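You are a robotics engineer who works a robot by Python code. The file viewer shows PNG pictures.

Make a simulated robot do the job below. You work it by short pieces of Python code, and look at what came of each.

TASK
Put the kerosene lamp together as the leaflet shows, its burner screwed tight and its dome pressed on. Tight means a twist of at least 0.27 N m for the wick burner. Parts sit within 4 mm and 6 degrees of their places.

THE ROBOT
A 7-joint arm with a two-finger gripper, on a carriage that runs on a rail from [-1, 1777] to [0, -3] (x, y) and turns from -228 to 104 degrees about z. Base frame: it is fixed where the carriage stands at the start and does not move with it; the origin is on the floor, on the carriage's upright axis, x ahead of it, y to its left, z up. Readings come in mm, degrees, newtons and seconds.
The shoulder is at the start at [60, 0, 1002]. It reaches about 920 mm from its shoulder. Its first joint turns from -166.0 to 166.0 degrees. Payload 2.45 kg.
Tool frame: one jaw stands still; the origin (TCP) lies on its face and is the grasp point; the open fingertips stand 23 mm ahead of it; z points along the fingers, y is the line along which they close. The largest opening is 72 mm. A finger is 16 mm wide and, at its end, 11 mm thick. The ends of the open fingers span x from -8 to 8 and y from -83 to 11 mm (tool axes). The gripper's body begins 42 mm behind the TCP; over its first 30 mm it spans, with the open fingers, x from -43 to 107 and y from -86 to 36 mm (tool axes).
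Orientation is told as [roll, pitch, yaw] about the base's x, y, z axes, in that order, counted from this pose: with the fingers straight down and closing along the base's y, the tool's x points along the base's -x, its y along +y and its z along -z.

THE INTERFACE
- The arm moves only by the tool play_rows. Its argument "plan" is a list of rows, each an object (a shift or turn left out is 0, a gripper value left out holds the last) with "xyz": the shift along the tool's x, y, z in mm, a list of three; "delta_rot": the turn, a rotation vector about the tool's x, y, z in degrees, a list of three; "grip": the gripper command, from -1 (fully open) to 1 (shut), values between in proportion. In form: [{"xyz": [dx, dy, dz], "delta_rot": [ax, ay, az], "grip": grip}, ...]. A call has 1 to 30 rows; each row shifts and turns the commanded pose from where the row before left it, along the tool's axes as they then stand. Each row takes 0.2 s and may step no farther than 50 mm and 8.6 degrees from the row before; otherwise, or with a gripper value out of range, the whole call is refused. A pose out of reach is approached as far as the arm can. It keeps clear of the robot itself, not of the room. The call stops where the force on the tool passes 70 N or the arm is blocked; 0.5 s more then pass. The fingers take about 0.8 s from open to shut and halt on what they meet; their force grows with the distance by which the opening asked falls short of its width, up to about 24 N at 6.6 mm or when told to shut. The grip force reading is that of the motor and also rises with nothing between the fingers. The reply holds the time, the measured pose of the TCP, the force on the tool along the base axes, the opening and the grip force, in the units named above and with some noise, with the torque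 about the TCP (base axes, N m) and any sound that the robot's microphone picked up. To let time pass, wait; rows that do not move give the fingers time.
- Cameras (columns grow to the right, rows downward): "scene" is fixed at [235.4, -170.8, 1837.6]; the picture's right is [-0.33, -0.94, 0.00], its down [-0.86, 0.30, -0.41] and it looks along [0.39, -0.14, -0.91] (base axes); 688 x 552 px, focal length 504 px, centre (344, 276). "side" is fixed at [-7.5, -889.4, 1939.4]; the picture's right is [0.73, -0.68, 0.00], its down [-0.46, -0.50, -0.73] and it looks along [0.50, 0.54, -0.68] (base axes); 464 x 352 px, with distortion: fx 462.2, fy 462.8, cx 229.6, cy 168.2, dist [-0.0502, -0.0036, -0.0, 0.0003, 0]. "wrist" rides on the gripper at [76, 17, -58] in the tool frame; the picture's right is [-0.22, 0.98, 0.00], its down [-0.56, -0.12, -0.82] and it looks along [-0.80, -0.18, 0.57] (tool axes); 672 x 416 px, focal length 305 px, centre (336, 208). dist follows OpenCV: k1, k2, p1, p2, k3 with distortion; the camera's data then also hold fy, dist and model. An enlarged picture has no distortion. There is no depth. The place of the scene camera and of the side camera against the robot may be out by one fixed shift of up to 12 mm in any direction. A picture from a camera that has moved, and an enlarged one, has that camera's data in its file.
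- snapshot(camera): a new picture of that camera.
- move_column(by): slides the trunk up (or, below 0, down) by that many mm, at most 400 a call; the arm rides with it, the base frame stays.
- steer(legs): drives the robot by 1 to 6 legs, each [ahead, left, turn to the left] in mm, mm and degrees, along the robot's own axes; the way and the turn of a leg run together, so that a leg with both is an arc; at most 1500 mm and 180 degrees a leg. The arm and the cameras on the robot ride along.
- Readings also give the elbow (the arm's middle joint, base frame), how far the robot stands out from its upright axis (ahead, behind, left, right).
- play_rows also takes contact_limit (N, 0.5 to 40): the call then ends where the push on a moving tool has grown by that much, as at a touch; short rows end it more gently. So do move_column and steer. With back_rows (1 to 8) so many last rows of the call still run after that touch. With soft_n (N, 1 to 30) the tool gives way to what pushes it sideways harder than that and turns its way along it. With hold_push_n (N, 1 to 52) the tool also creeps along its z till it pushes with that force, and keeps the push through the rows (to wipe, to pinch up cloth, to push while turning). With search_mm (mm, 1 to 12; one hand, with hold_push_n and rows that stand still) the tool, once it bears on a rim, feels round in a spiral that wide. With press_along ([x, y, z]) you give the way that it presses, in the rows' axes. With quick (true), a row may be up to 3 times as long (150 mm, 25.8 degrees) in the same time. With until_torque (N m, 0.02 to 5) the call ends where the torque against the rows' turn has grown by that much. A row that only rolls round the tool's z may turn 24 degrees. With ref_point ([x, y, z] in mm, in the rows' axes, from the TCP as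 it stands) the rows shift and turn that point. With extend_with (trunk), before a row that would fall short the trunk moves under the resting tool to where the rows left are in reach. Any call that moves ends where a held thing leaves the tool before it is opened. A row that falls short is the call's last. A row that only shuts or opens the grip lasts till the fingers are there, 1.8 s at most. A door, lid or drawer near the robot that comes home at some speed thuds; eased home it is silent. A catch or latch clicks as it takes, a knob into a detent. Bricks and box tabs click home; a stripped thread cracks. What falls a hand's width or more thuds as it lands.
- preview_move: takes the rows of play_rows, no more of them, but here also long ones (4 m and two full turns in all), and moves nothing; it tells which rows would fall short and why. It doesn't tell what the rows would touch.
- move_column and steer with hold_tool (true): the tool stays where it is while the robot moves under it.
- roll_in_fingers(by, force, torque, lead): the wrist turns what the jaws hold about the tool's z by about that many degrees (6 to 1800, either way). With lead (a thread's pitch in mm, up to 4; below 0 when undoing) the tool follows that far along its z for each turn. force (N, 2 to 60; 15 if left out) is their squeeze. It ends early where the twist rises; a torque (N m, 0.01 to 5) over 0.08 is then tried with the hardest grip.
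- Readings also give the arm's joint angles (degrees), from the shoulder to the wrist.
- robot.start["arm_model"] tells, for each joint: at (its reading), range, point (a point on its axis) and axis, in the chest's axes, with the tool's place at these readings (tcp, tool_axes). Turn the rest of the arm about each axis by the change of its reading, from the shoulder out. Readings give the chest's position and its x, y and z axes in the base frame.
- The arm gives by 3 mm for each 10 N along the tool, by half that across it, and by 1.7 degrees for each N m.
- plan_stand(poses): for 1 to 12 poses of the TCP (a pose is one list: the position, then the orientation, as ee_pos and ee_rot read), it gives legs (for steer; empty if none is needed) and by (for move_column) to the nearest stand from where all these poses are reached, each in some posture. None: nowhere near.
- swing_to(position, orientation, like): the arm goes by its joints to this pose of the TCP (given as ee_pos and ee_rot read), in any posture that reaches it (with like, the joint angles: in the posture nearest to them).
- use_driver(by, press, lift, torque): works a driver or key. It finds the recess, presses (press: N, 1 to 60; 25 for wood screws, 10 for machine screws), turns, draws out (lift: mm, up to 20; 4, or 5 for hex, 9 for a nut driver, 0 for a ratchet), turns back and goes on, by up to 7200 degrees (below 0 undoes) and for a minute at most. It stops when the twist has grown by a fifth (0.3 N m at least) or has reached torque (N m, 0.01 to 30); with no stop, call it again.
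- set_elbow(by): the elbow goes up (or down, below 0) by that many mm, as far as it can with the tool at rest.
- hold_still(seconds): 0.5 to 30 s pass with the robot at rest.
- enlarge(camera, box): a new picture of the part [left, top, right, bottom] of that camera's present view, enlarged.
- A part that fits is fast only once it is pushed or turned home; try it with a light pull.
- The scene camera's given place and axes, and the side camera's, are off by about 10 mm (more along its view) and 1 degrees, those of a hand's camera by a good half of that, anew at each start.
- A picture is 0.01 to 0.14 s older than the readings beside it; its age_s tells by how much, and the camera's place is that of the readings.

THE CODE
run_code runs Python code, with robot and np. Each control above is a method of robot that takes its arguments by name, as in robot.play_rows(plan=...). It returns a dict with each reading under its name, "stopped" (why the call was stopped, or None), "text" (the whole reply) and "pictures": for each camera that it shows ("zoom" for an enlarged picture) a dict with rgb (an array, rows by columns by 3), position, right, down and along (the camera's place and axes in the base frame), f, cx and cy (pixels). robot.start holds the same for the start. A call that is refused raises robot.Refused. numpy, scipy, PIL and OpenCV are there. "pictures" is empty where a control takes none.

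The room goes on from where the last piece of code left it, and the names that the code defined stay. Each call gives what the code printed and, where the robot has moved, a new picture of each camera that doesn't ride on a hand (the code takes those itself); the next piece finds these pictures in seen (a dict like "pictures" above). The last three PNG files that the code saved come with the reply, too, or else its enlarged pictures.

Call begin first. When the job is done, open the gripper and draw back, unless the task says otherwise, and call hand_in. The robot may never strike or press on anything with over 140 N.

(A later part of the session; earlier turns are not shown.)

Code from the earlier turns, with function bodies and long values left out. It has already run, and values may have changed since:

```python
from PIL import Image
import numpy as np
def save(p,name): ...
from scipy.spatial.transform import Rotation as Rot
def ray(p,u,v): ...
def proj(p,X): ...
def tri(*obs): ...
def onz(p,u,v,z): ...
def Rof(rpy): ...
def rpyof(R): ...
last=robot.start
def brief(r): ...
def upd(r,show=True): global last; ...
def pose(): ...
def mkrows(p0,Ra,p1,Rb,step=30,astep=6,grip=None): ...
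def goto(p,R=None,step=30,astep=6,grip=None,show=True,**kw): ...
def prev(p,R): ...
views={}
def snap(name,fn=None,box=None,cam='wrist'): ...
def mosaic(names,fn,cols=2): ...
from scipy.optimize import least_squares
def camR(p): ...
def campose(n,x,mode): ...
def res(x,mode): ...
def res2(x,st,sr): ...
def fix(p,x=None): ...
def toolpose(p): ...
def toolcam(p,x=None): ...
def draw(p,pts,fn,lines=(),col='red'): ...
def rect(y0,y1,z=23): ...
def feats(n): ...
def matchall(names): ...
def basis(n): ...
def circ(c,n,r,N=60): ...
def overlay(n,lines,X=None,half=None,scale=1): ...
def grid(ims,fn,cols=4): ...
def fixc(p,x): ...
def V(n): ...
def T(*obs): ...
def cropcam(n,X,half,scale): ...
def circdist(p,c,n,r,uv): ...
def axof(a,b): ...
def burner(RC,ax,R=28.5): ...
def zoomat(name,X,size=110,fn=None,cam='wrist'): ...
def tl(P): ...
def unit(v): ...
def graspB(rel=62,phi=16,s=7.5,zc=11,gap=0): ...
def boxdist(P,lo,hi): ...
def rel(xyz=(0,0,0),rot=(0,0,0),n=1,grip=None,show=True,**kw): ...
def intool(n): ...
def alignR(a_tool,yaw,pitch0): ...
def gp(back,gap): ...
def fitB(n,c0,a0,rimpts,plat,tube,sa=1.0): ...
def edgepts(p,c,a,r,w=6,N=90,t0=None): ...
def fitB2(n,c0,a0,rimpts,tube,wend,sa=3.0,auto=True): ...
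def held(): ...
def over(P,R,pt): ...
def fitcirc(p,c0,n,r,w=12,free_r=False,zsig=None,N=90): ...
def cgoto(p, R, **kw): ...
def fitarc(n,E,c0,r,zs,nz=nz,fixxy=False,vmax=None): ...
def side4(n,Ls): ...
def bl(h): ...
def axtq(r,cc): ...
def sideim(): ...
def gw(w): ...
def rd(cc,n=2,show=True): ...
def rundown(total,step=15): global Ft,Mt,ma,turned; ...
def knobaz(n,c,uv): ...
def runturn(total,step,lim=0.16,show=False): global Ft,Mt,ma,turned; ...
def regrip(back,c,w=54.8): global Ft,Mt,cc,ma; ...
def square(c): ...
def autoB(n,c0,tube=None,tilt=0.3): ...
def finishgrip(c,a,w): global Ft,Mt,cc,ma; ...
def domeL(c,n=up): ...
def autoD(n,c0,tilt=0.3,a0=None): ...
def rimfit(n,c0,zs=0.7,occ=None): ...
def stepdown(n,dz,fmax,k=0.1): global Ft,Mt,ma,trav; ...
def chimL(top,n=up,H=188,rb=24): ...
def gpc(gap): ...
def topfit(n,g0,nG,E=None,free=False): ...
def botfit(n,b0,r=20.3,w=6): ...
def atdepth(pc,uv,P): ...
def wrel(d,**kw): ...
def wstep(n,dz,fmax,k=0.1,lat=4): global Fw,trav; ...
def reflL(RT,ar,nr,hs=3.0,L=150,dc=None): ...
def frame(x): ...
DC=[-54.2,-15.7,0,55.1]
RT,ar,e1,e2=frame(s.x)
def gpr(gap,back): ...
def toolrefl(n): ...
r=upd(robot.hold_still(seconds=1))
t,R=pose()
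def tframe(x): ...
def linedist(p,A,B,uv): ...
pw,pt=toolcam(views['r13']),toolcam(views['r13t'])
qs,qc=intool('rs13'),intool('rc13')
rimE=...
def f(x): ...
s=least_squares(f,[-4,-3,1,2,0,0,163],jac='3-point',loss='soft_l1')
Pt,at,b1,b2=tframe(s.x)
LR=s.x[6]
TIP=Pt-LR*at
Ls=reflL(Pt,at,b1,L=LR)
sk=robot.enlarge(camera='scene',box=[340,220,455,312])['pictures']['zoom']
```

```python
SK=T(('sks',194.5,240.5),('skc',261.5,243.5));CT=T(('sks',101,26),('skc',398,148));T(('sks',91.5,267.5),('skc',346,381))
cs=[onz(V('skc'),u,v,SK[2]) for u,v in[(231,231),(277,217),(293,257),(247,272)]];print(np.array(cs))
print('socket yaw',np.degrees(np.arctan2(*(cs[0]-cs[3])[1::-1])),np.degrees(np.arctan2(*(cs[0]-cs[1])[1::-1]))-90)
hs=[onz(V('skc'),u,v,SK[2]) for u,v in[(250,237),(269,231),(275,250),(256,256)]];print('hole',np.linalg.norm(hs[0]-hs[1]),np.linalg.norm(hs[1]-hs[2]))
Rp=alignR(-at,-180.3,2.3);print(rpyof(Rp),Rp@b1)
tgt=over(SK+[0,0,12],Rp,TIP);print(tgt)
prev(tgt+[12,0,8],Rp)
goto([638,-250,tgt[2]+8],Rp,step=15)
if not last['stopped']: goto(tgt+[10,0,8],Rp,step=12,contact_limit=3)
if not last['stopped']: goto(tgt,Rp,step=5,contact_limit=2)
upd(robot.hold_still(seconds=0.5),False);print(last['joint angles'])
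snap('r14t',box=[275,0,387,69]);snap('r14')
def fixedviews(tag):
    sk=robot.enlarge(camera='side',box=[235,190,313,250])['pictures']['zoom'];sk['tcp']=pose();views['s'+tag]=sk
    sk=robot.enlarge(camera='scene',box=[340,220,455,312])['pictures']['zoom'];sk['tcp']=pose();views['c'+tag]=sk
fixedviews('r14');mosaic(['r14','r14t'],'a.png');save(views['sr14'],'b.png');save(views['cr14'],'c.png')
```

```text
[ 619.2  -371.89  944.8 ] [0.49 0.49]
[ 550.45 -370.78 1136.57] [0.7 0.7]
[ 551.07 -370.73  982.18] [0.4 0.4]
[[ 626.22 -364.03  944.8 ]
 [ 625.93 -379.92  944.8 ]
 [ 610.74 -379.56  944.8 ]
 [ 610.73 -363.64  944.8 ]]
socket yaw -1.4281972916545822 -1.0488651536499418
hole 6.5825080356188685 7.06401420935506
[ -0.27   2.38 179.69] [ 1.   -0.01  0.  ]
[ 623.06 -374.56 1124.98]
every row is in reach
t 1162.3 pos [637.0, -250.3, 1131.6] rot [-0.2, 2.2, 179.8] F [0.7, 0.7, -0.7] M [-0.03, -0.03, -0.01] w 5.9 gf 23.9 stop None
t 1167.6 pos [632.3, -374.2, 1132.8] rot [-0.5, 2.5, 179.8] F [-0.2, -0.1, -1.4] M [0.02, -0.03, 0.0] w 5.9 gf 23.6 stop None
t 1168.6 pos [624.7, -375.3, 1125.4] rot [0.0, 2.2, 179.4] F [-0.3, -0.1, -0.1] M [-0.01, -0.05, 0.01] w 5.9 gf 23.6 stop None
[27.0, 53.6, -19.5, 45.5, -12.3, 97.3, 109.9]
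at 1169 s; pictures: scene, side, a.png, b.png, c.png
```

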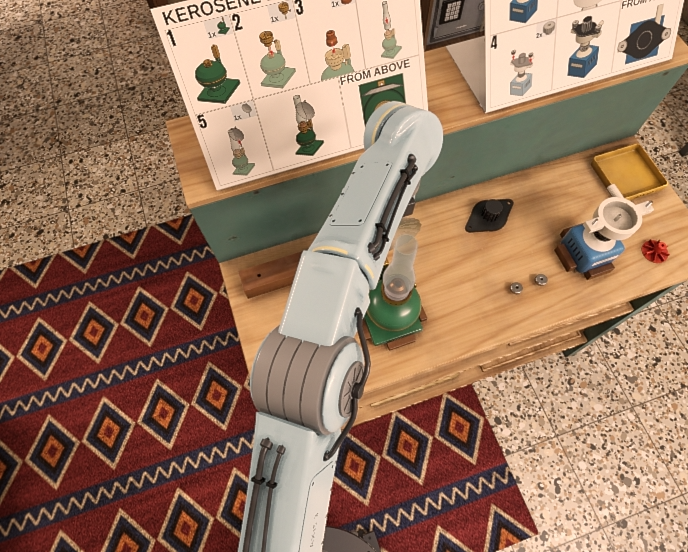

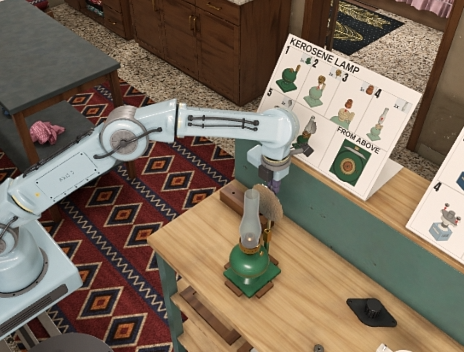

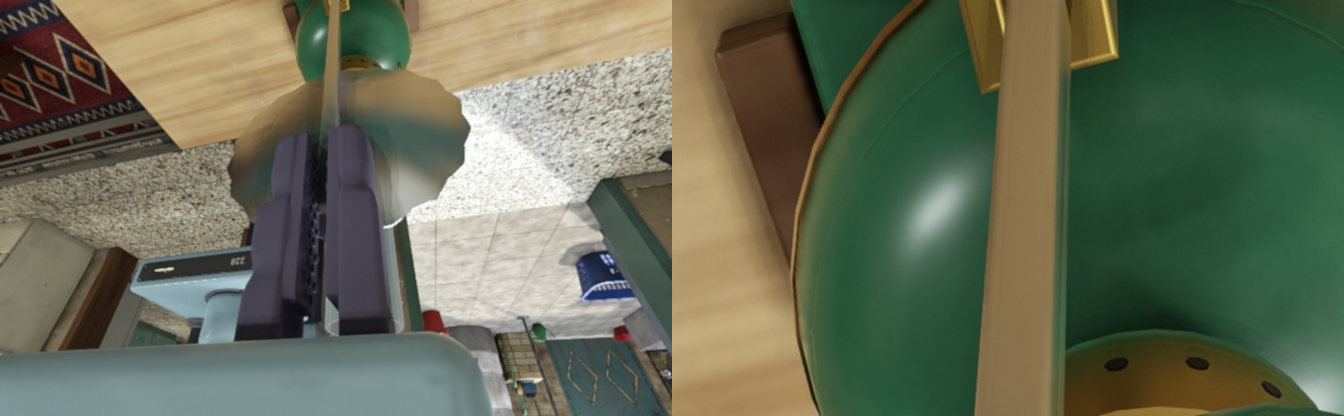

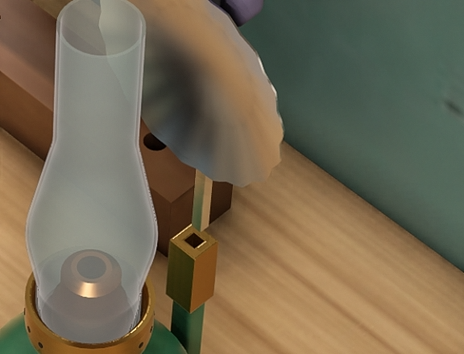

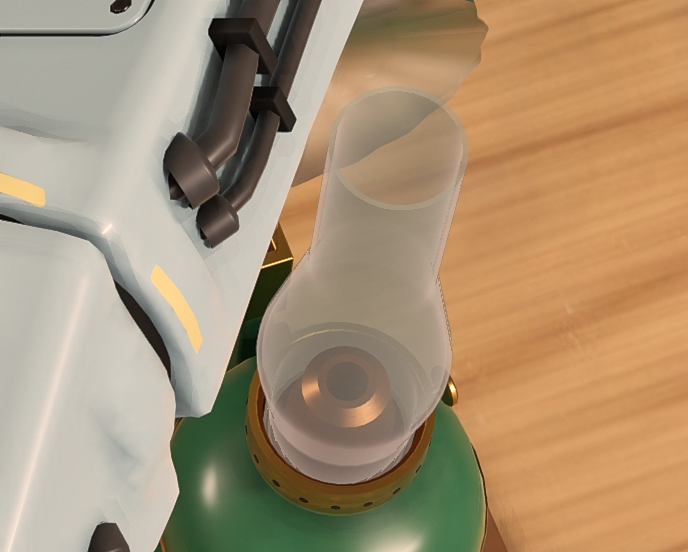

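```python
def big(n,box,k):
    q=dict(V(n));l,t,r,b=box;q['rgb']=np.array(Image.fromarray(q['rgb']).crop(box).resize(((r-l)*k,(b-t)*k),Image.BICUBIC));q['cx']=(q['cx']-l)*k;q['cy']=(q['cy']-t)*k;q['f']*=k;q['fy']=q['f'];return q
def sq(c,h,yaw=-1.2):
    Rz=Rot.from_euler('z',yaw,degrees=True).as_matrix();return np.array(c)+np.array([[h,h,0],[h,-h,0],[-h,-h,0],[-h,h,0],[h,h,0]])@Rz.T
def sideL(S,d):
    Tq=sq(S+d,2.95);return [sq(S,7.9),sq(S,3.5),Tq]+[[p,p+[0,0,30]] for p in Tq[:4]]
def wristsock(n,cl,cr,h):
    pt=toolcam(views[n]);R=pose()[1];nz=R.T@[0,0,-1]
    P=[]
    for uv in(cl,cr):
        o,dv=ray(pt,*uv);P.append(o+dv*((TIP+h*nz-o)@nz)/(dv@nz))
    e=R@(P[1]-P[0]);mid=R@((P[0]+P[1])/2-TIP);w=np.linalg.norm(e);nrm=unit([-e[1],e[0],0])
    print('width',w,'yaw',np.degrees(np.arctan2(nrm[1],nrm[0])),'socket - tip',mid+nrm*7.9);return mid+nrm*7.9
for h in(8,10,12): wristsock('r14t',(309,94),(447,59),h)
q=big('sr14',(155,175,235,275),8)
grid([q['rgb'],draw(q,[],None,sideL(SK,np.array([2.5,-1.0,10])))],'a.png',2)
```

```text
width 16.08461000281882 yaw -1.2576478830089082 socket - tip [-1.96  1.2  -8.  ]
width 16.223368143051257 yaw -1.2576478830089046 socket - tip [ -2.67   1.39 -10.  ]
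width 16.3621262832837 yaw -1.2576478830089046 socket - tip [ -3.38   1.59 -12.  ]
at 1169 s; pictures: a.png
```

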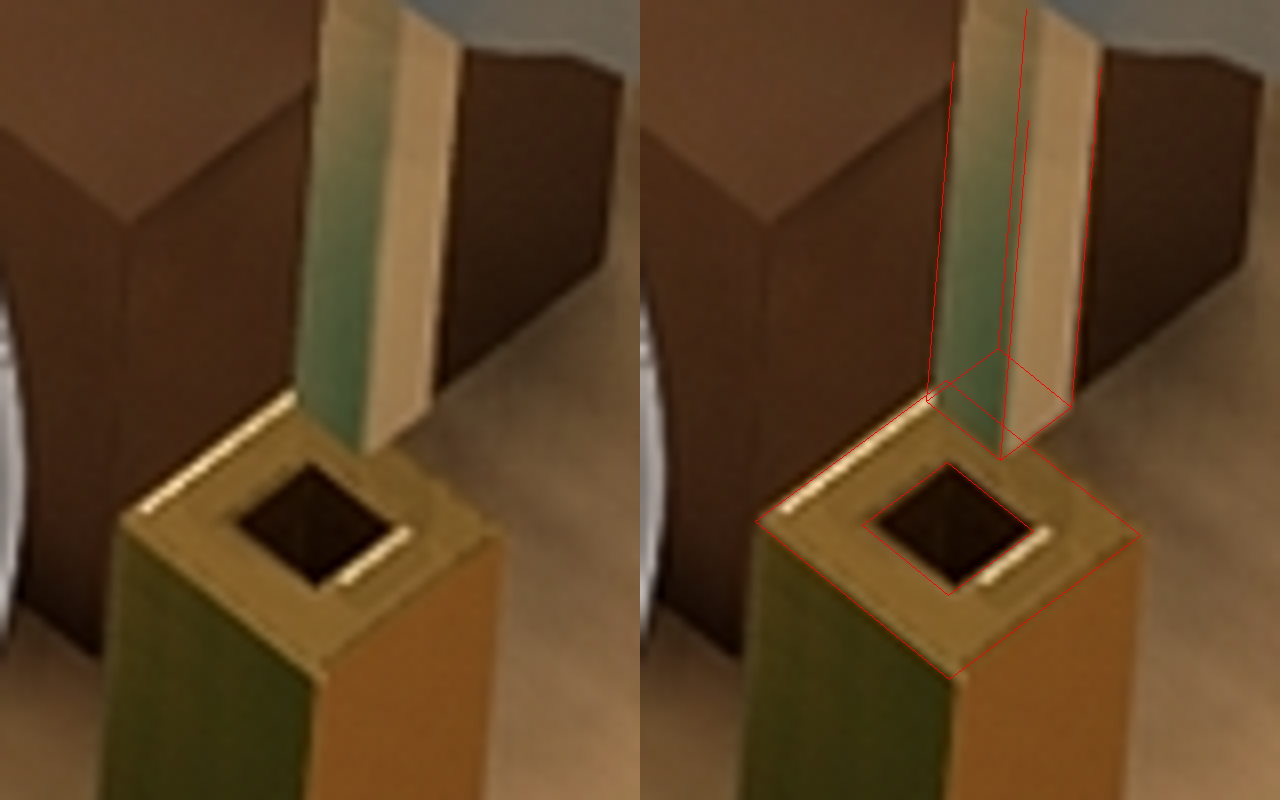

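```python
wrel([-2.45,1.25,0],n=2,contact_limit=2);wrel([0,0,-6.5],n=3,contact_limit=1.5);upd(robot.hold_still(seconds=0.8))
snap('r15t',box=[275,0,387,69]);fixedviews('r15');save(views['r15t'],'b.png')
q=big('sr15',(155,175,235,275),8)
grid([q['rgb'],draw(q,[],None,sideL(SK+[0.2,-0.2,0],np.array([0,0,3.2])))],'a.png',2)
```

```text
t 1170.0 pos [621.9, -375.0, 1126.6] rot [0.0, 2.2, 179.4] F [0.1, 0.7, -0.4] M [0.01, 0.01, 0.02] w 5.9 gf 23.2 stop None
t 1171.0 pos [622.2, -373.9, 1118.4] rot [0.0, 2.2, 179.4] F [0.6, -0.1, -0.8] M [0.03, 0.01, 0.01] w 5.9 gf 23.2 stop None
t 1171.8 pos [622.3, -373.9, 1118.6] rot [0.0, 2.2, 179.4] F [-0.4, 0.1, -1.1] M [-0.01, 0.03, -0.01] w 5.9 gf 22.9 stop None
at 1172 s; pictures: scene, side, b.png, a.png
```

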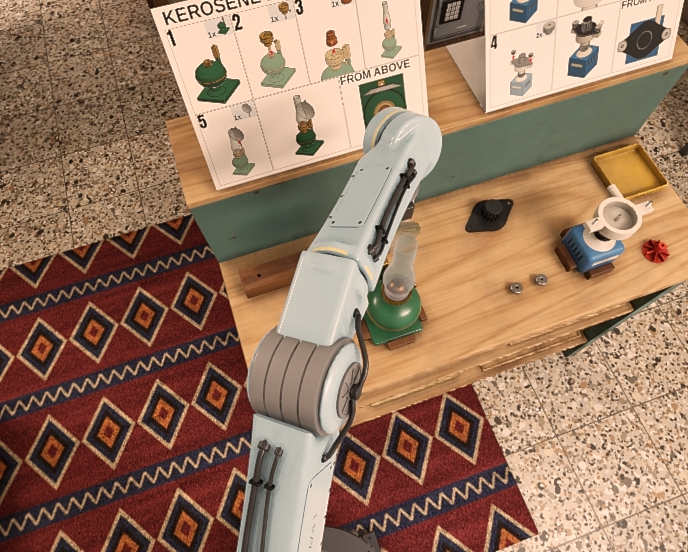

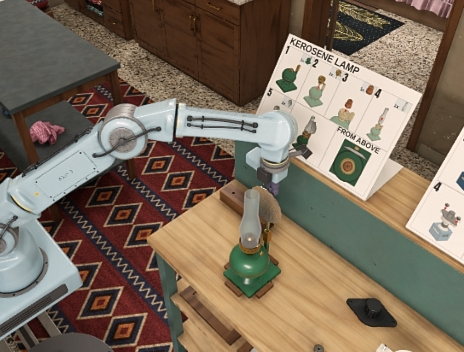

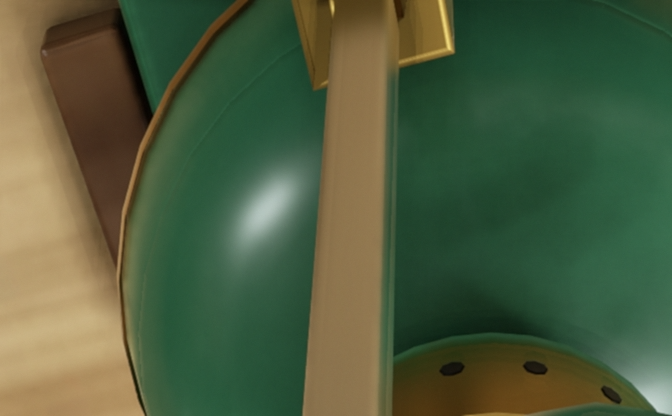

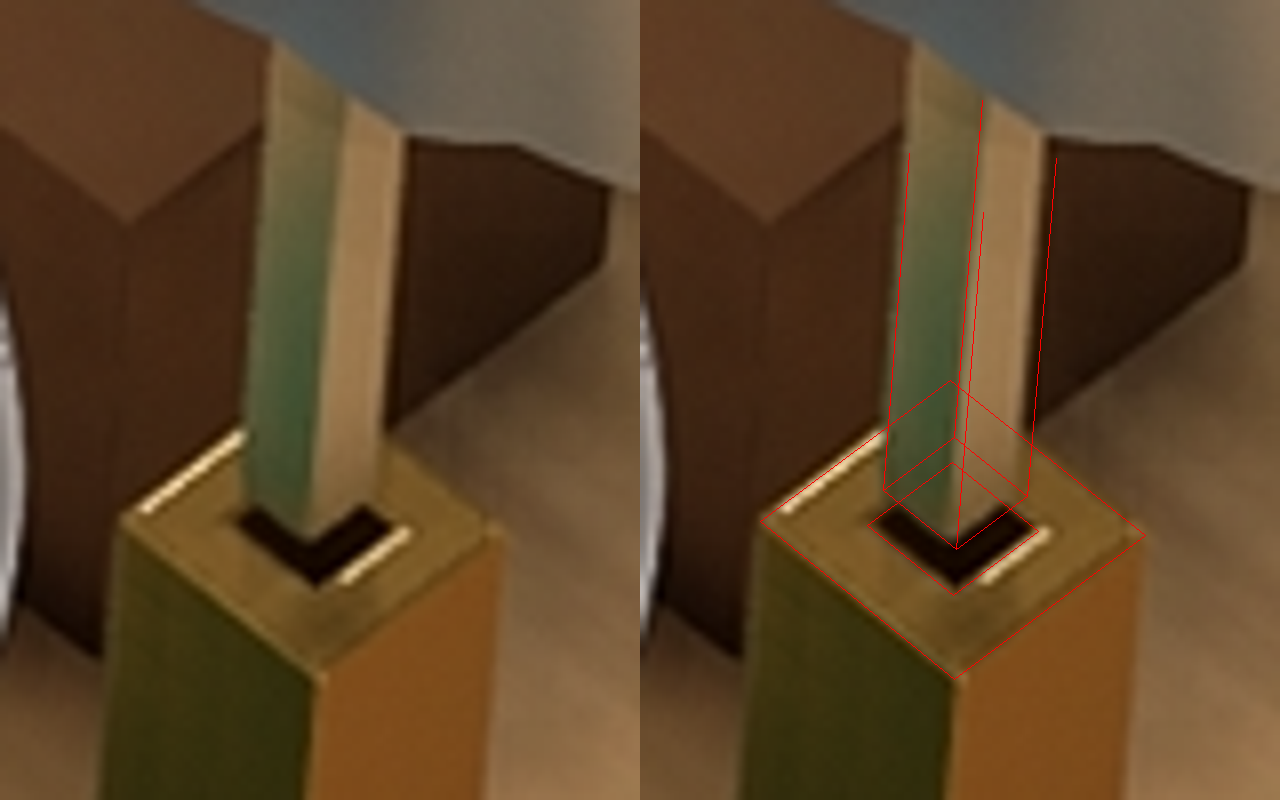

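```python
d=wristsock('r15t',(315,90),(455,54),3.3)
dd=(d[:2]+np.array([0.3,-0.3]))/2;print(dd)
wrel([dd[0],dd[1],0],show=False);trav=0;Fw=np.zeros(3)
wstep(8,1.0,0.6)
snap('r16t',box=[275,0,387,69]);fixedviews('r16');save(views['r16t'],'b.png')
q=big('sr16',(155,175,235,275),8);save(q,'a.png')
```

```text
width 15.958506640721149 yaw -1.0943257959695365 socket - tip [-0.05 -0.08 -3.3 ]
[ 0.12 -0.19]
1.0 [622.6, -374.9, 1117.5] [0.0, 2.2, 179.4] w 5.9 F [ 0.08 -0.1  -0.49] M [-0.02, 0.02, 0.01] [] 
2.0 [622.7, -375.5, 1116.3] [0.0, 2.2, 179.4] w 5.9 F [ 0.19 -0.24 -1.06] M [0.02, -0.02, 0.03] [] 
3.0 [622.8, -375.5, 1116.0] [0.0, 2.2, 179.4] w 5.9 F [-0.06 -0.16 -1.36] M [-0.03, 0.03, -0.01] [] 
4.0 [622.0, -374.1, 1114.7] [0.0, 2.2, 179.4] w 5.9 F [ 0.13 -0.14 -0.52] M [-0.03, 0.02, 0.01] [] 
5.0 [623.2, -374.0, 1114.6] [0.0, 2.2, 179.4] w 5.9 F [ 0.09  0.24 -0.95] M [0.01, -0.01, 0.02] [] 
6.0 [621.5, -374.7, 1111.7] [0.0, 2.2, 179.4] w 5.9 F [ 0.07 -0.14 -0.76] M [-0.01, -0.04, -0.02] [] 
7.0 [621.7, -374.8, 1111.4] [0.0, 2.2, 179.4] w 5.9 F [ 0.46 -0.11 -0.8 ] M [0.02, -0.07, -0.01] [] 
8.0 [622.8, -375.1, 1111.7] [0.0, 2.2, 179.4] w 5.9 F [ 0.03  0.29 -0.82] M [0.01, -0.01, -0.01] []
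at 1181 s; pictures: scene, side, b.png, a.png
```

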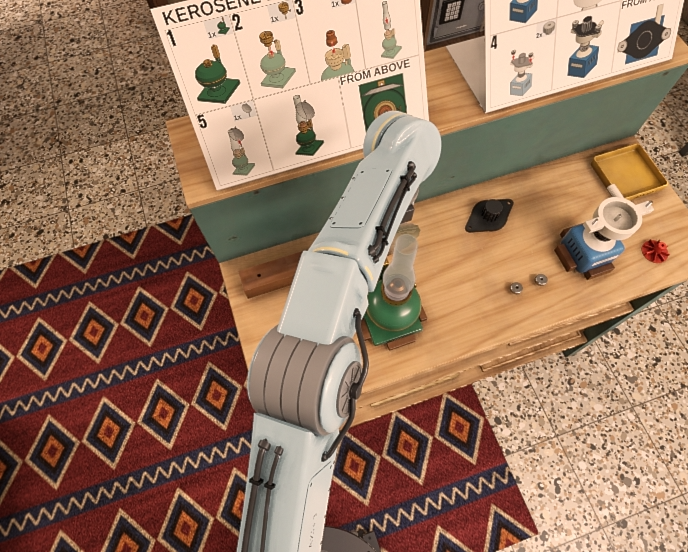

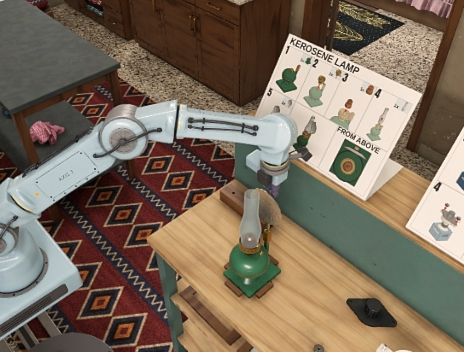

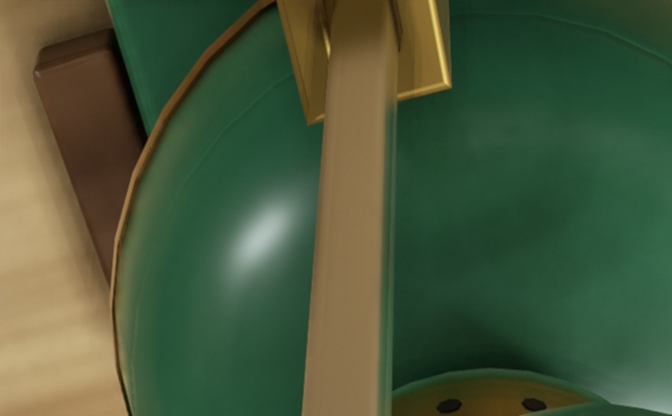

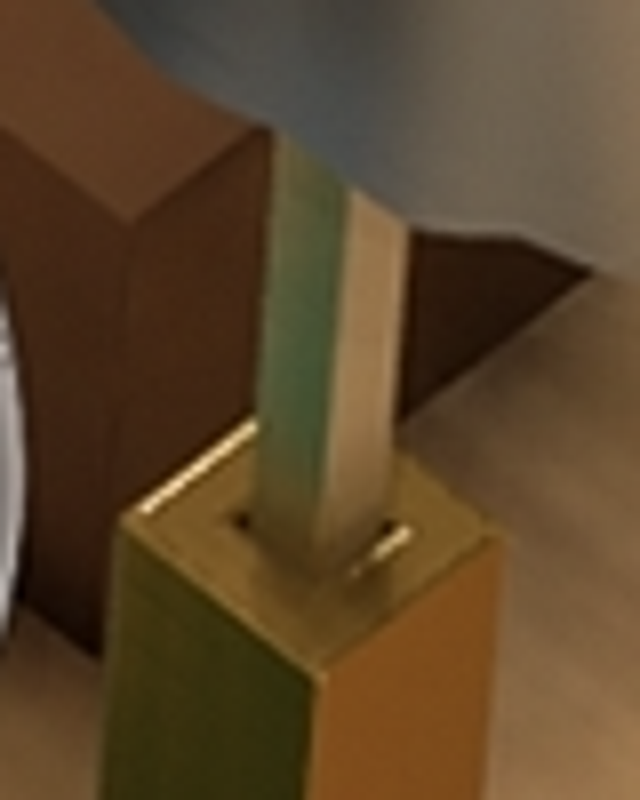

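```python
wstep(26,2.0,1.2,k=0.25,lat=3)
fixedviews('r17');save(views['sr17'],'a.png')
zoomat('x',[590,-372,1090],100,'b.png',cam='side');snap('r17','c.png')
```

```text
10.0 [622.9, -376.1, 1109.1] [0.0, 2.2, 179.4] w 5.9 F [ 0.26  0.08 -0.67] M [0.02, -0.03, 0.0] [] 
12.0 [623.2, -374.7, 1106.2] [0.0, 2.2, 179.4] w 5.9 F [-0.2   0.5  -0.93] M [0.02, -0.01, 0.02] [] 
14.0 [623.1, -373.1, 1105.4] [0.0, 2.2, 179.4] w 5.9 F [-0.19  0.03 -0.75] M [0.0, -0.03, 0.05] [] 
16.0 [622.5, -376.3, 1103.1] [-0.1, 2.2, 179.4] w 5.9 F [ 0.2   0.49 -1.07] M [0.02, -0.03, 0.02] [] 
18.0 [621.4, -375.2, 1101.0] [-0.1, 2.2, 179.4] w 5.9 F [-0.06  0.22 -1.06] M [0.01, -0.03, 0.01] [] 
20.0 [622.2, -373.7, 1098.7] [0.0, 2.2, 179.4] w 5.9 F [-0.2  -0.07 -1.12] M [0.02, -0.03, 0.0] [] 
22.0 [623.6, -374.2, 1097.8] [0.0, 2.2, 179.4] w 5.9 F [ 0.33 -0.14 -0.88] M [-0.05, 0.02, 0.01] [] 
24.0 [621.8, -373.3, 1095.2] [0.0, 2.2, 179.4] w 5.9 F [ 0.4   0.08 -0.91] M [-0.01, -0.06, -0.02] [] 
26.0 [622.5, -374.3, 1092.7] [0.0, 2.3, 179.2] w 5.9 F [ 0.56  0.19 -0.9 ] M [0.07, -0.07, -0.01] [] 
28.0 [621.6, -374.2, 1091.0] [0.0, 2.3, 179.3] w 5.9 F [-0.29  0.03 -0.91] M [-0.01, 0.0, 0.0] [] 
30.0 [622.9, -375.4, 1089.7] [0.0, 2.3, 179.3] w 5.9 F [ 0.27  0.21 -0.82] M [0.02, 0.02, 0.02] [] 
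32.0 [621.9, -375.3, 1087.4] [0.0, 2.3, 179.3] w 5.9 F [ 0.23  0.19 -0.66] M [0.02, 0.01, 0.01] [] 
34.0 [623.3, -375.8, 1084.6] [0.0, 2.3, 179.3] w 5.9 F [-0.03  0.16 -0.82] M [0.01, -0.02, -0.01] [] 
36.0 [622.4, -374.8, 1084.2] [0.0, 2.3, 179.3] w 5.9 F [ 0.56 -0.05 -0.98] M [-0.03, -0.09, -0.02] [] 
38.0 [621.7, -375.0, 1081.5] [0.0, 2.4, 179.2] w 5.9 F [ 0.14 -0.27 -0.93] M [0.04, -0.08, 0.06] [] 
40.0 [622.0, -374.3, 1079.3] [0.0, 2.4, 179.2] w 5.9 F [-0.19  0.19 -0.67] M [-0.03, -0.03, 0.0] [] 
42.0 [623.1, -374.0, 1076.9] [0.0, 2.4, 179.2] w 5.9 F [ 0.45 -0.09 -0.83] M [-0.03, 0.02, 0.01] [] 
44.0 [621.5, -375.2, 1074.5] [-0.1, 2.4, 179.3] w 5.9 F [ 0.12 -0.08 -0.01] M [0.01, -0.02, -0.03] [] 
46.0 [621.4, -375.1, 1074.4] [0.0, 2.4, 179.3] w 5.9 F [ 0.   -0.09  3.85] M [0.03, 0.02, 0.01] []
at 1202 s; pictures: scene, side, a.png, b.png, c.png
```

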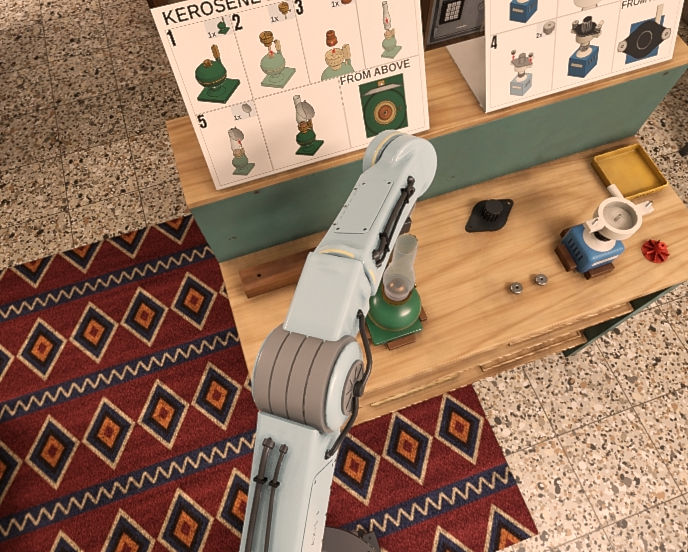

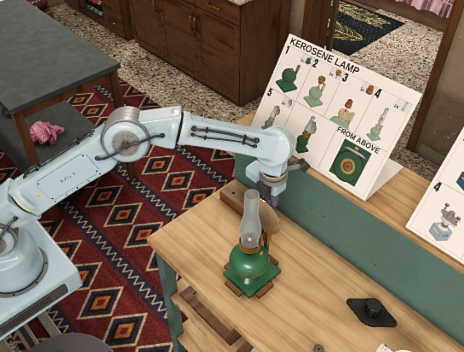

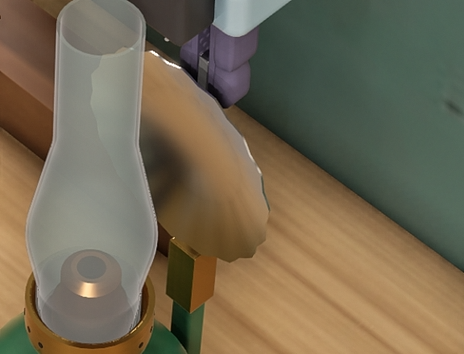

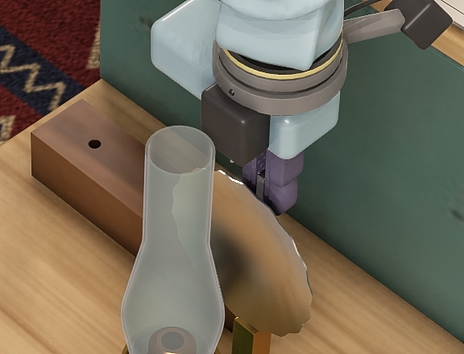

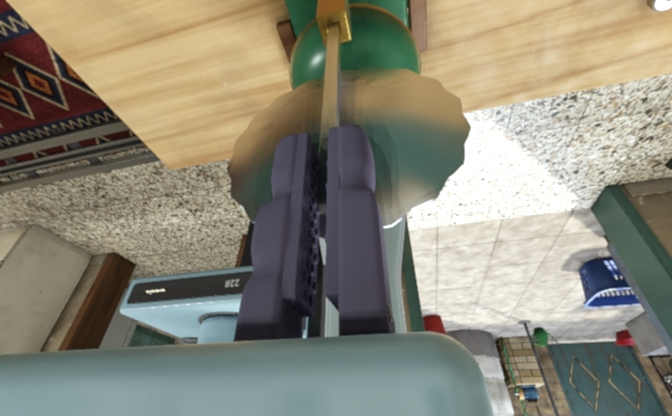

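```python
wstep(3,1.0,7.0,k=0.25,lat=3)
for i in range(10):
    if Fw[2]<1.0: break
    wstep(1,-0.8,20)
rel(grip=gw(14));rel([0,3.5,0],n=2);rel(grip=gw(22));rel([0,3,0],n=1)
wrel([6,0,6],n=3,contact_limit=2);wrel([2,0,40],n=5,contact_limit=2)
upd(robot.hold_still(seconds=1));snap('r18','c.png')
t,R=pose()
goto([628,-250,1135],R,step=15)
goto([520,-170,1180],[0,0,-135],astep=4,grip=-1)
goto([400,-100,1180],[0,0,-60],astep=5)
upd(robot.hold_still(seconds=2))
zoomat('fs',[580,-372,985],175,'a.png',cam='side');zoomat('fc',[580,-372,985],150,'b.png',cam='scene')
```

```text
47.0 [621.3, -375.1, 1074.4] [0.0, 2.4, 179.3] w 5.9 F [0.06 0.29 5.47] M [0.01, 0.0, -0.01] [] 
48.0 [620.7, -374.7, 1074.4] [0.0, 2.7, 179.4] w 5.9 F [ 1.18 -0.06  6.96] M [-0.02, -0.18, 0.02] [] 
49.0 [620.8, -374.7, 1074.4] [0.0, 2.7, 179.4] w 5.9 F [0.59 0.   8.76] M [0.0, -0.07, -0.03] [] 
48.2 [620.8, -374.7, 1074.4] [0.0, 2.7, 179.4] w 5.9 F [ 0.66 -0.13  8.75] M [0.06, -0.05, 0.01] [] 
47.4 [621.0, -374.8, 1074.4] [0.1, 2.5, 179.4] w 5.9 F [ 0.74 -0.01  5.1 ] M [0.04, -0.05, 0.0] [] 
46.6 [621.1, -374.9, 1074.4] [-0.1, 2.4, 179.4] w 5.9 F [0.42 0.05 3.8 ] M [0.01, -0.08, -0.02] [] 
45.8 [621.8, -373.1, 1076.0] [0.2, 2.4, 179.4] w 5.9 F [-0.1  -0.58  3.79] M [-0.04, 0.0, -0.01] [] 
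45.0 [621.8, -373.3, 1076.0] [0.1, 2.4, 179.4] w 5.9 F [-0.4  -0.21  2.02] M [-0.06, -0.04, 0.04] [] 
44.2 [621.9, -373.4, 1076.0] [0.0, 2.2, 179.3] w 5.9 F [ 0.38 -0.42  0.26] M [0.0, 0.01, 0.01] [] 
t 1211.7 pos [621.9, -373.4, 1076.1] rot [0.0, 2.2, 179.3] F [-0.1, -0.5, -0.4] M [0.01, 0.0, -0.04] w 13.8 gf 0.0 stop None
t 1212.4 pos [622.4, -378.5, 1075.9] rot [0.0, 2.2, 179.3] F [0.5, 0.0, -0.1] M [-0.02, 0.0, 0.02] w 13.8 gf 0.1 stop None
t 1213.0 pos [622.1, -378.2, 1073.3] rot [0.0, 2.2, 179.3] F [1.2, 0.6, 0.4] M [0.0, 0.02, 0.0] w 22.3 gf 0.0 stop None
t 1213.7 pos [621.2, -379.7, 1075.6] rot [0.0, 2.2, 179.3] F [-0.2, 0.3, 0.6] M [0.01, 0.05, -0.01] w 22.3 gf 0.0 stop None
t 1214.8 pos [628.7, -380.7, 1081.4] rot [0.0, 2.2, 179.3] F [0.4, 0.2, 0.6] M [-0.01, 0.03, 0.02] w 22.3 gf 0.0 stop None
t 1216.7 pos [629.6, -381.4, 1120.7] rot [0.0, 2.2, 179.3] F [-0.6, 0.3, 0.9] M [-0.01, 0.02, 0.04] w 22.3 gf 0.2 stop None
t 1217.7 pos [629.7, -381.2, 1120.2] rot [0.0, 2.2, 179.3] F [-0.6, -0.2, 0.0] M [-0.01, 0.02, 0.02] w 22.3 gf 0.0 stop None
t 1220.0 pos [627.9, -249.6, 1135.7] rot [0.0, 2.2, 179.3] F [0.3, -1.0, -0.3] M [0.0, -0.02, 0.01] w 22.3 gf 0.0 stop None
t 1222.7 pos [518.4, -171.1, 1180.1] rot [0.2, 0.5, -135.0] F [0.3, 0.5, 0.4] M [0.04, 0.0, 0.03] w 72.0 gf 0.0 stop None
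t 1226.4 pos [398.6, -100.4, 1177.3] rot [0.1, -0.1, -59.5] F [0.3, -0.6, -0.4] M [-0.01, 0.01, -0.01] w 72.0 gf 0.1 stop None
t 1228.4 pos [398.5, -100.5, 1177.4] rot [0.0, -0.1, -59.7] F [-0.3, -0.1, 0.3] M [0.01, -0.01, -0.02] w 72.0 gf 0.0 stop None
at 1228 s; pictures: scene, side, c.png, a.png, b.png
```

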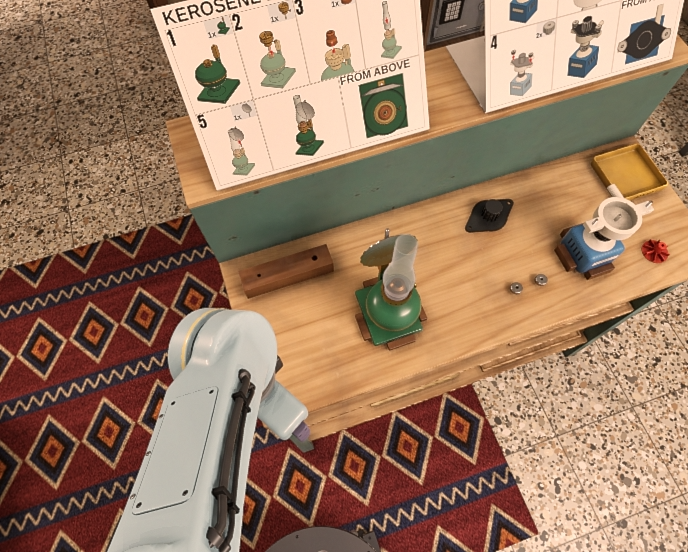

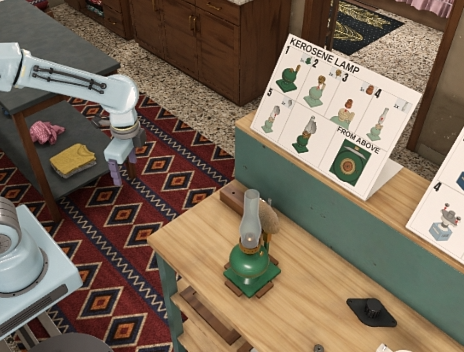

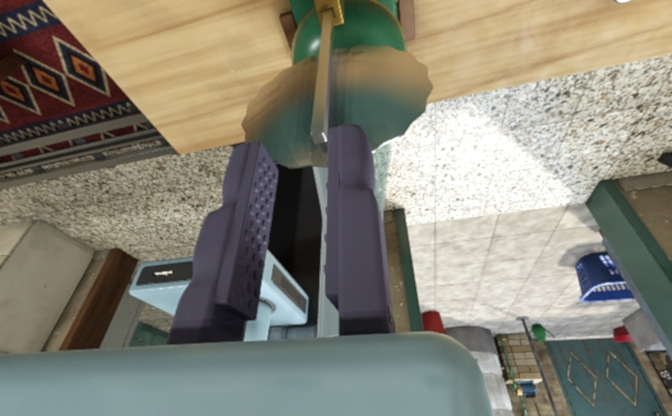

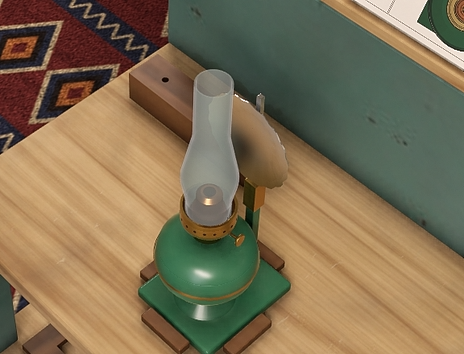

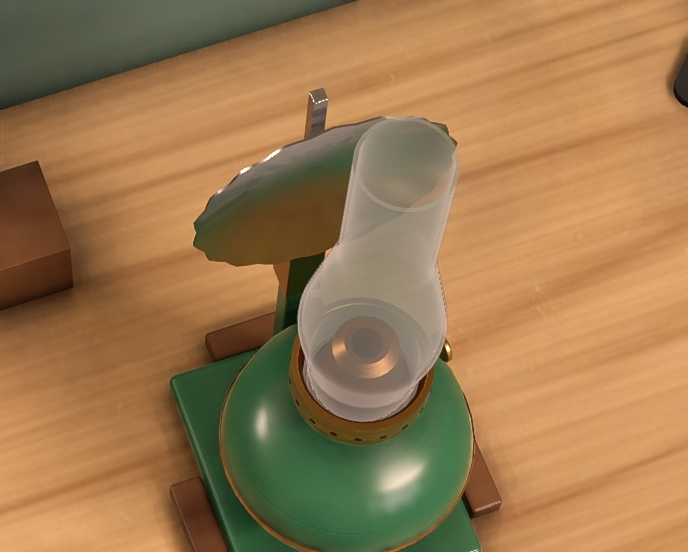

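```python
r = robot.hold_still(seconds=1.0)
print(r['text'])
try:
    zoomat('gs', np.array([575.,-371.,1030.]), 110, 'gs.png', 'side')
    zoomat('gc', np.array([575.,-371.,1030.]), 150, 'gc.png', 'scene')
except Exception as e:
    print('err', e)
```

```text
clock: 1229.4
ee_pos: [398.5, -100.5, 1177.4]
ee_rot: [0.0, -0.1, -59.7]
ft_force: [0.1, -0.1, 0.2]
mean force: [-0.03, -0.04, 0.0]
moment: [-0.04, -0.01, -0.03]
grip_width: 72.0
gripper_force: 0.1
joint angles: [15.7, 3.0, -0.8, 119.4, -18.4, 67.4, 24.8]
elbow: [116.5, -19.3, 1501.3]
trunk travel left (down, up): [-582.0, 8.0]
robot x, y, heading: [0.3, 1.6, 0.0]
stands out: [462.0, 228.0, 1987.0, 218.0]
chest position: [-0.4, -0.3, 1099.4]
chest axes: [[1.0, 0.0, 0.0], [0.0, 1.0, 0.0], [0.0, 0.0, 1.0]]
at 1229 s; pictures: scene, side, gs.png, gc.png
```

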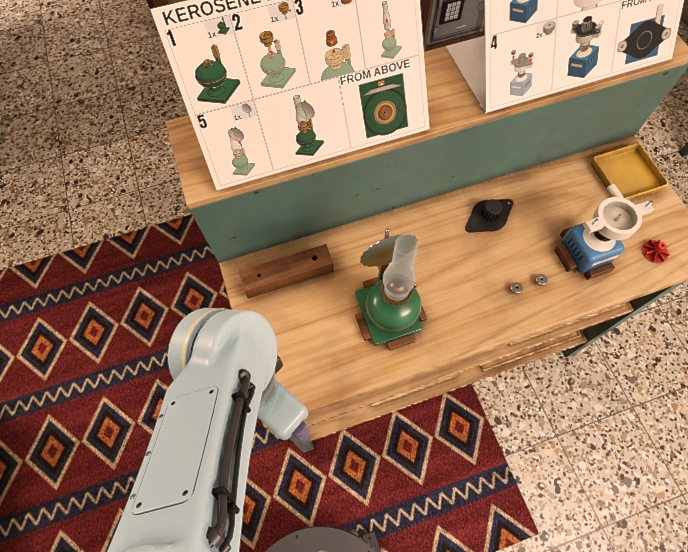

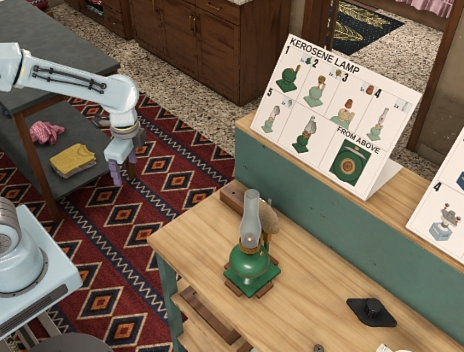

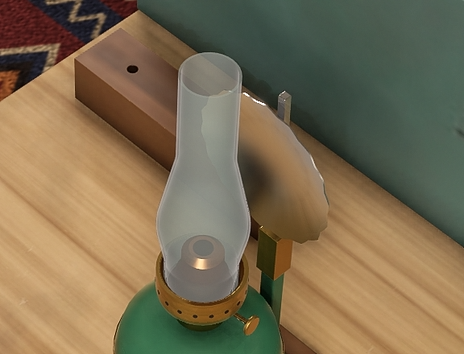

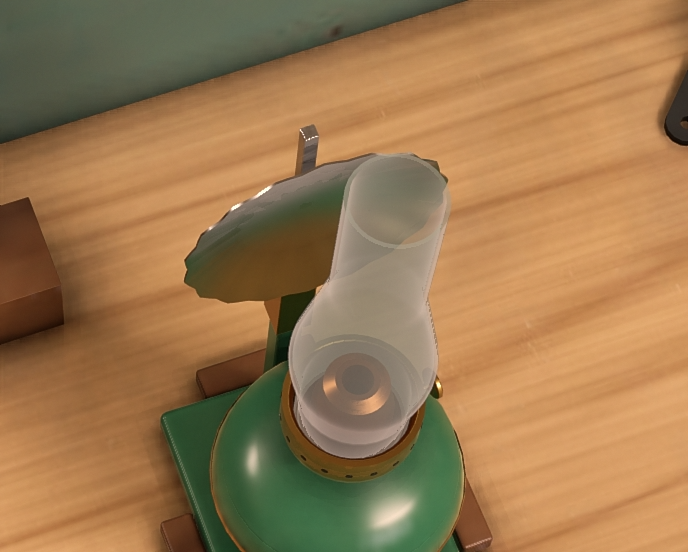

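```python
z = robot.enlarge(camera='scene', box=[200,60,440,200])
from PIL import Image
Image.fromarray(z['pictures']['zoom']['rgb']).save('leaf_final.png')
print(globals().get('DC'))
try:
    print(T(('gs',(285,94)),('gc',(309,131))))
    print(T(('gs',(211,73)),('gc',(397,200))))
except Exception as e:
    print('err',e)
```

```text
[-54.2, -15.7, 0, 55.1]
err not enough values to unpack (expected 3, got 2)
at 1229 s; pictures: leaf_final.png
```

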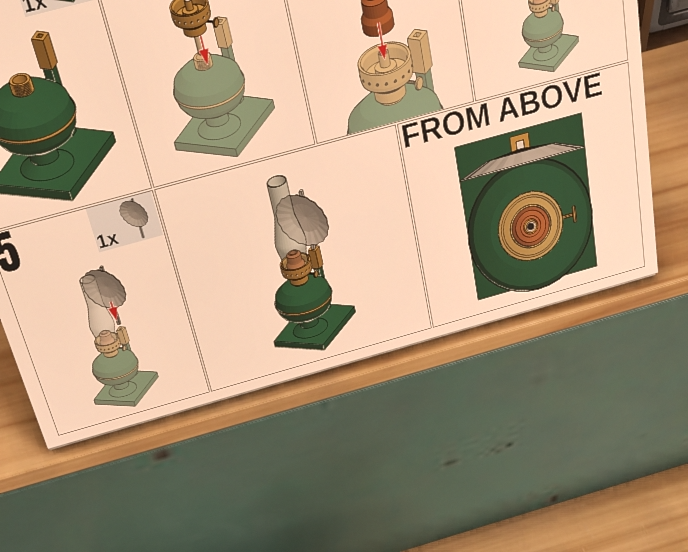

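```python
from scipy.optimize import least_squares
try:
    print(T(('gs',285,94),('gc',309,131)))
    print(T(('gs',211,73),('gc',397,200)))
except Exception as e:
    print('err',e)
uvs=[(242,87),(262,101),(290,126),(312,160),(323,195),(328,222),(318,238),(302,242),(280,235)]
uvc=[(185,262),(188,282),(200,296),(230,302),(264,300),(300,292),(203,232),(235,205),(270,184),(320,165),(375,154),(437,161),(447,178)]
ps,pc=V('gs'),V('gc')
def res(x):
    RT,ar,e1,e2=frame(x)
    C=RT+DC[0]*ar+DC[1]*e1+DC[2]*e2
    r=[circdist(ps,C,e1,DC[3],uvs),circdist(pc,C,e1,DC[3],uvc)]
    r.append((proj(ps,RT)-np.array([285,94]))*((RT-ps['position'])@ps['along'])/ps['f'])
    r.append((proj(pc,RT)-np.array([309,131]))*((RT-pc['position'])@pc['along'])/pc['f'])
    return np.concatenate(r)
s=least_squares(res,[619,-372,1095,0,0,0])
print(s.x.round(1),np.sqrt((s.fun**2).mean()).round(2))
RT,ar,e1,e2=frame(s.x)
print('rod at socket mouth', (RT-ar*(RT[2]-985)/ar[2]).round(1))
for n in ['gs','gc']:
    im=overlay(n,reflL(RT,ar,e1))
    (im if hasattr(im,'save') else Image.fromarray(im)).save(n+'_ov.png')
```

```text
[ 618.3  -370.21 1071.1 ] [0.86 0.86]
[ 618.3  -370.21 1071.1 ]
[ 550.69 -370.75 1137.8 ] [1.19 1.19]
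[ 550.69 -370.75 1137.8 ]
[ 617.6 -370.5 1073.2    0.     0.3   -0.8] 0.95
rod at socket mouth [ 617.6 -370.9  985. ]
at 1229 s; pictures: gs_ov.png, gc_ov.png
```

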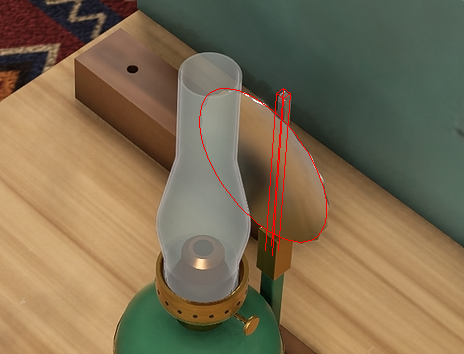

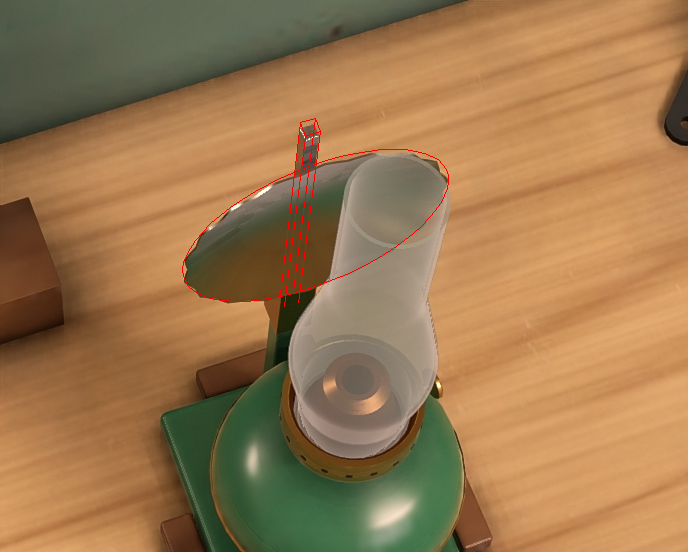

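Request:
hand_in()

```text
Handed in.
```

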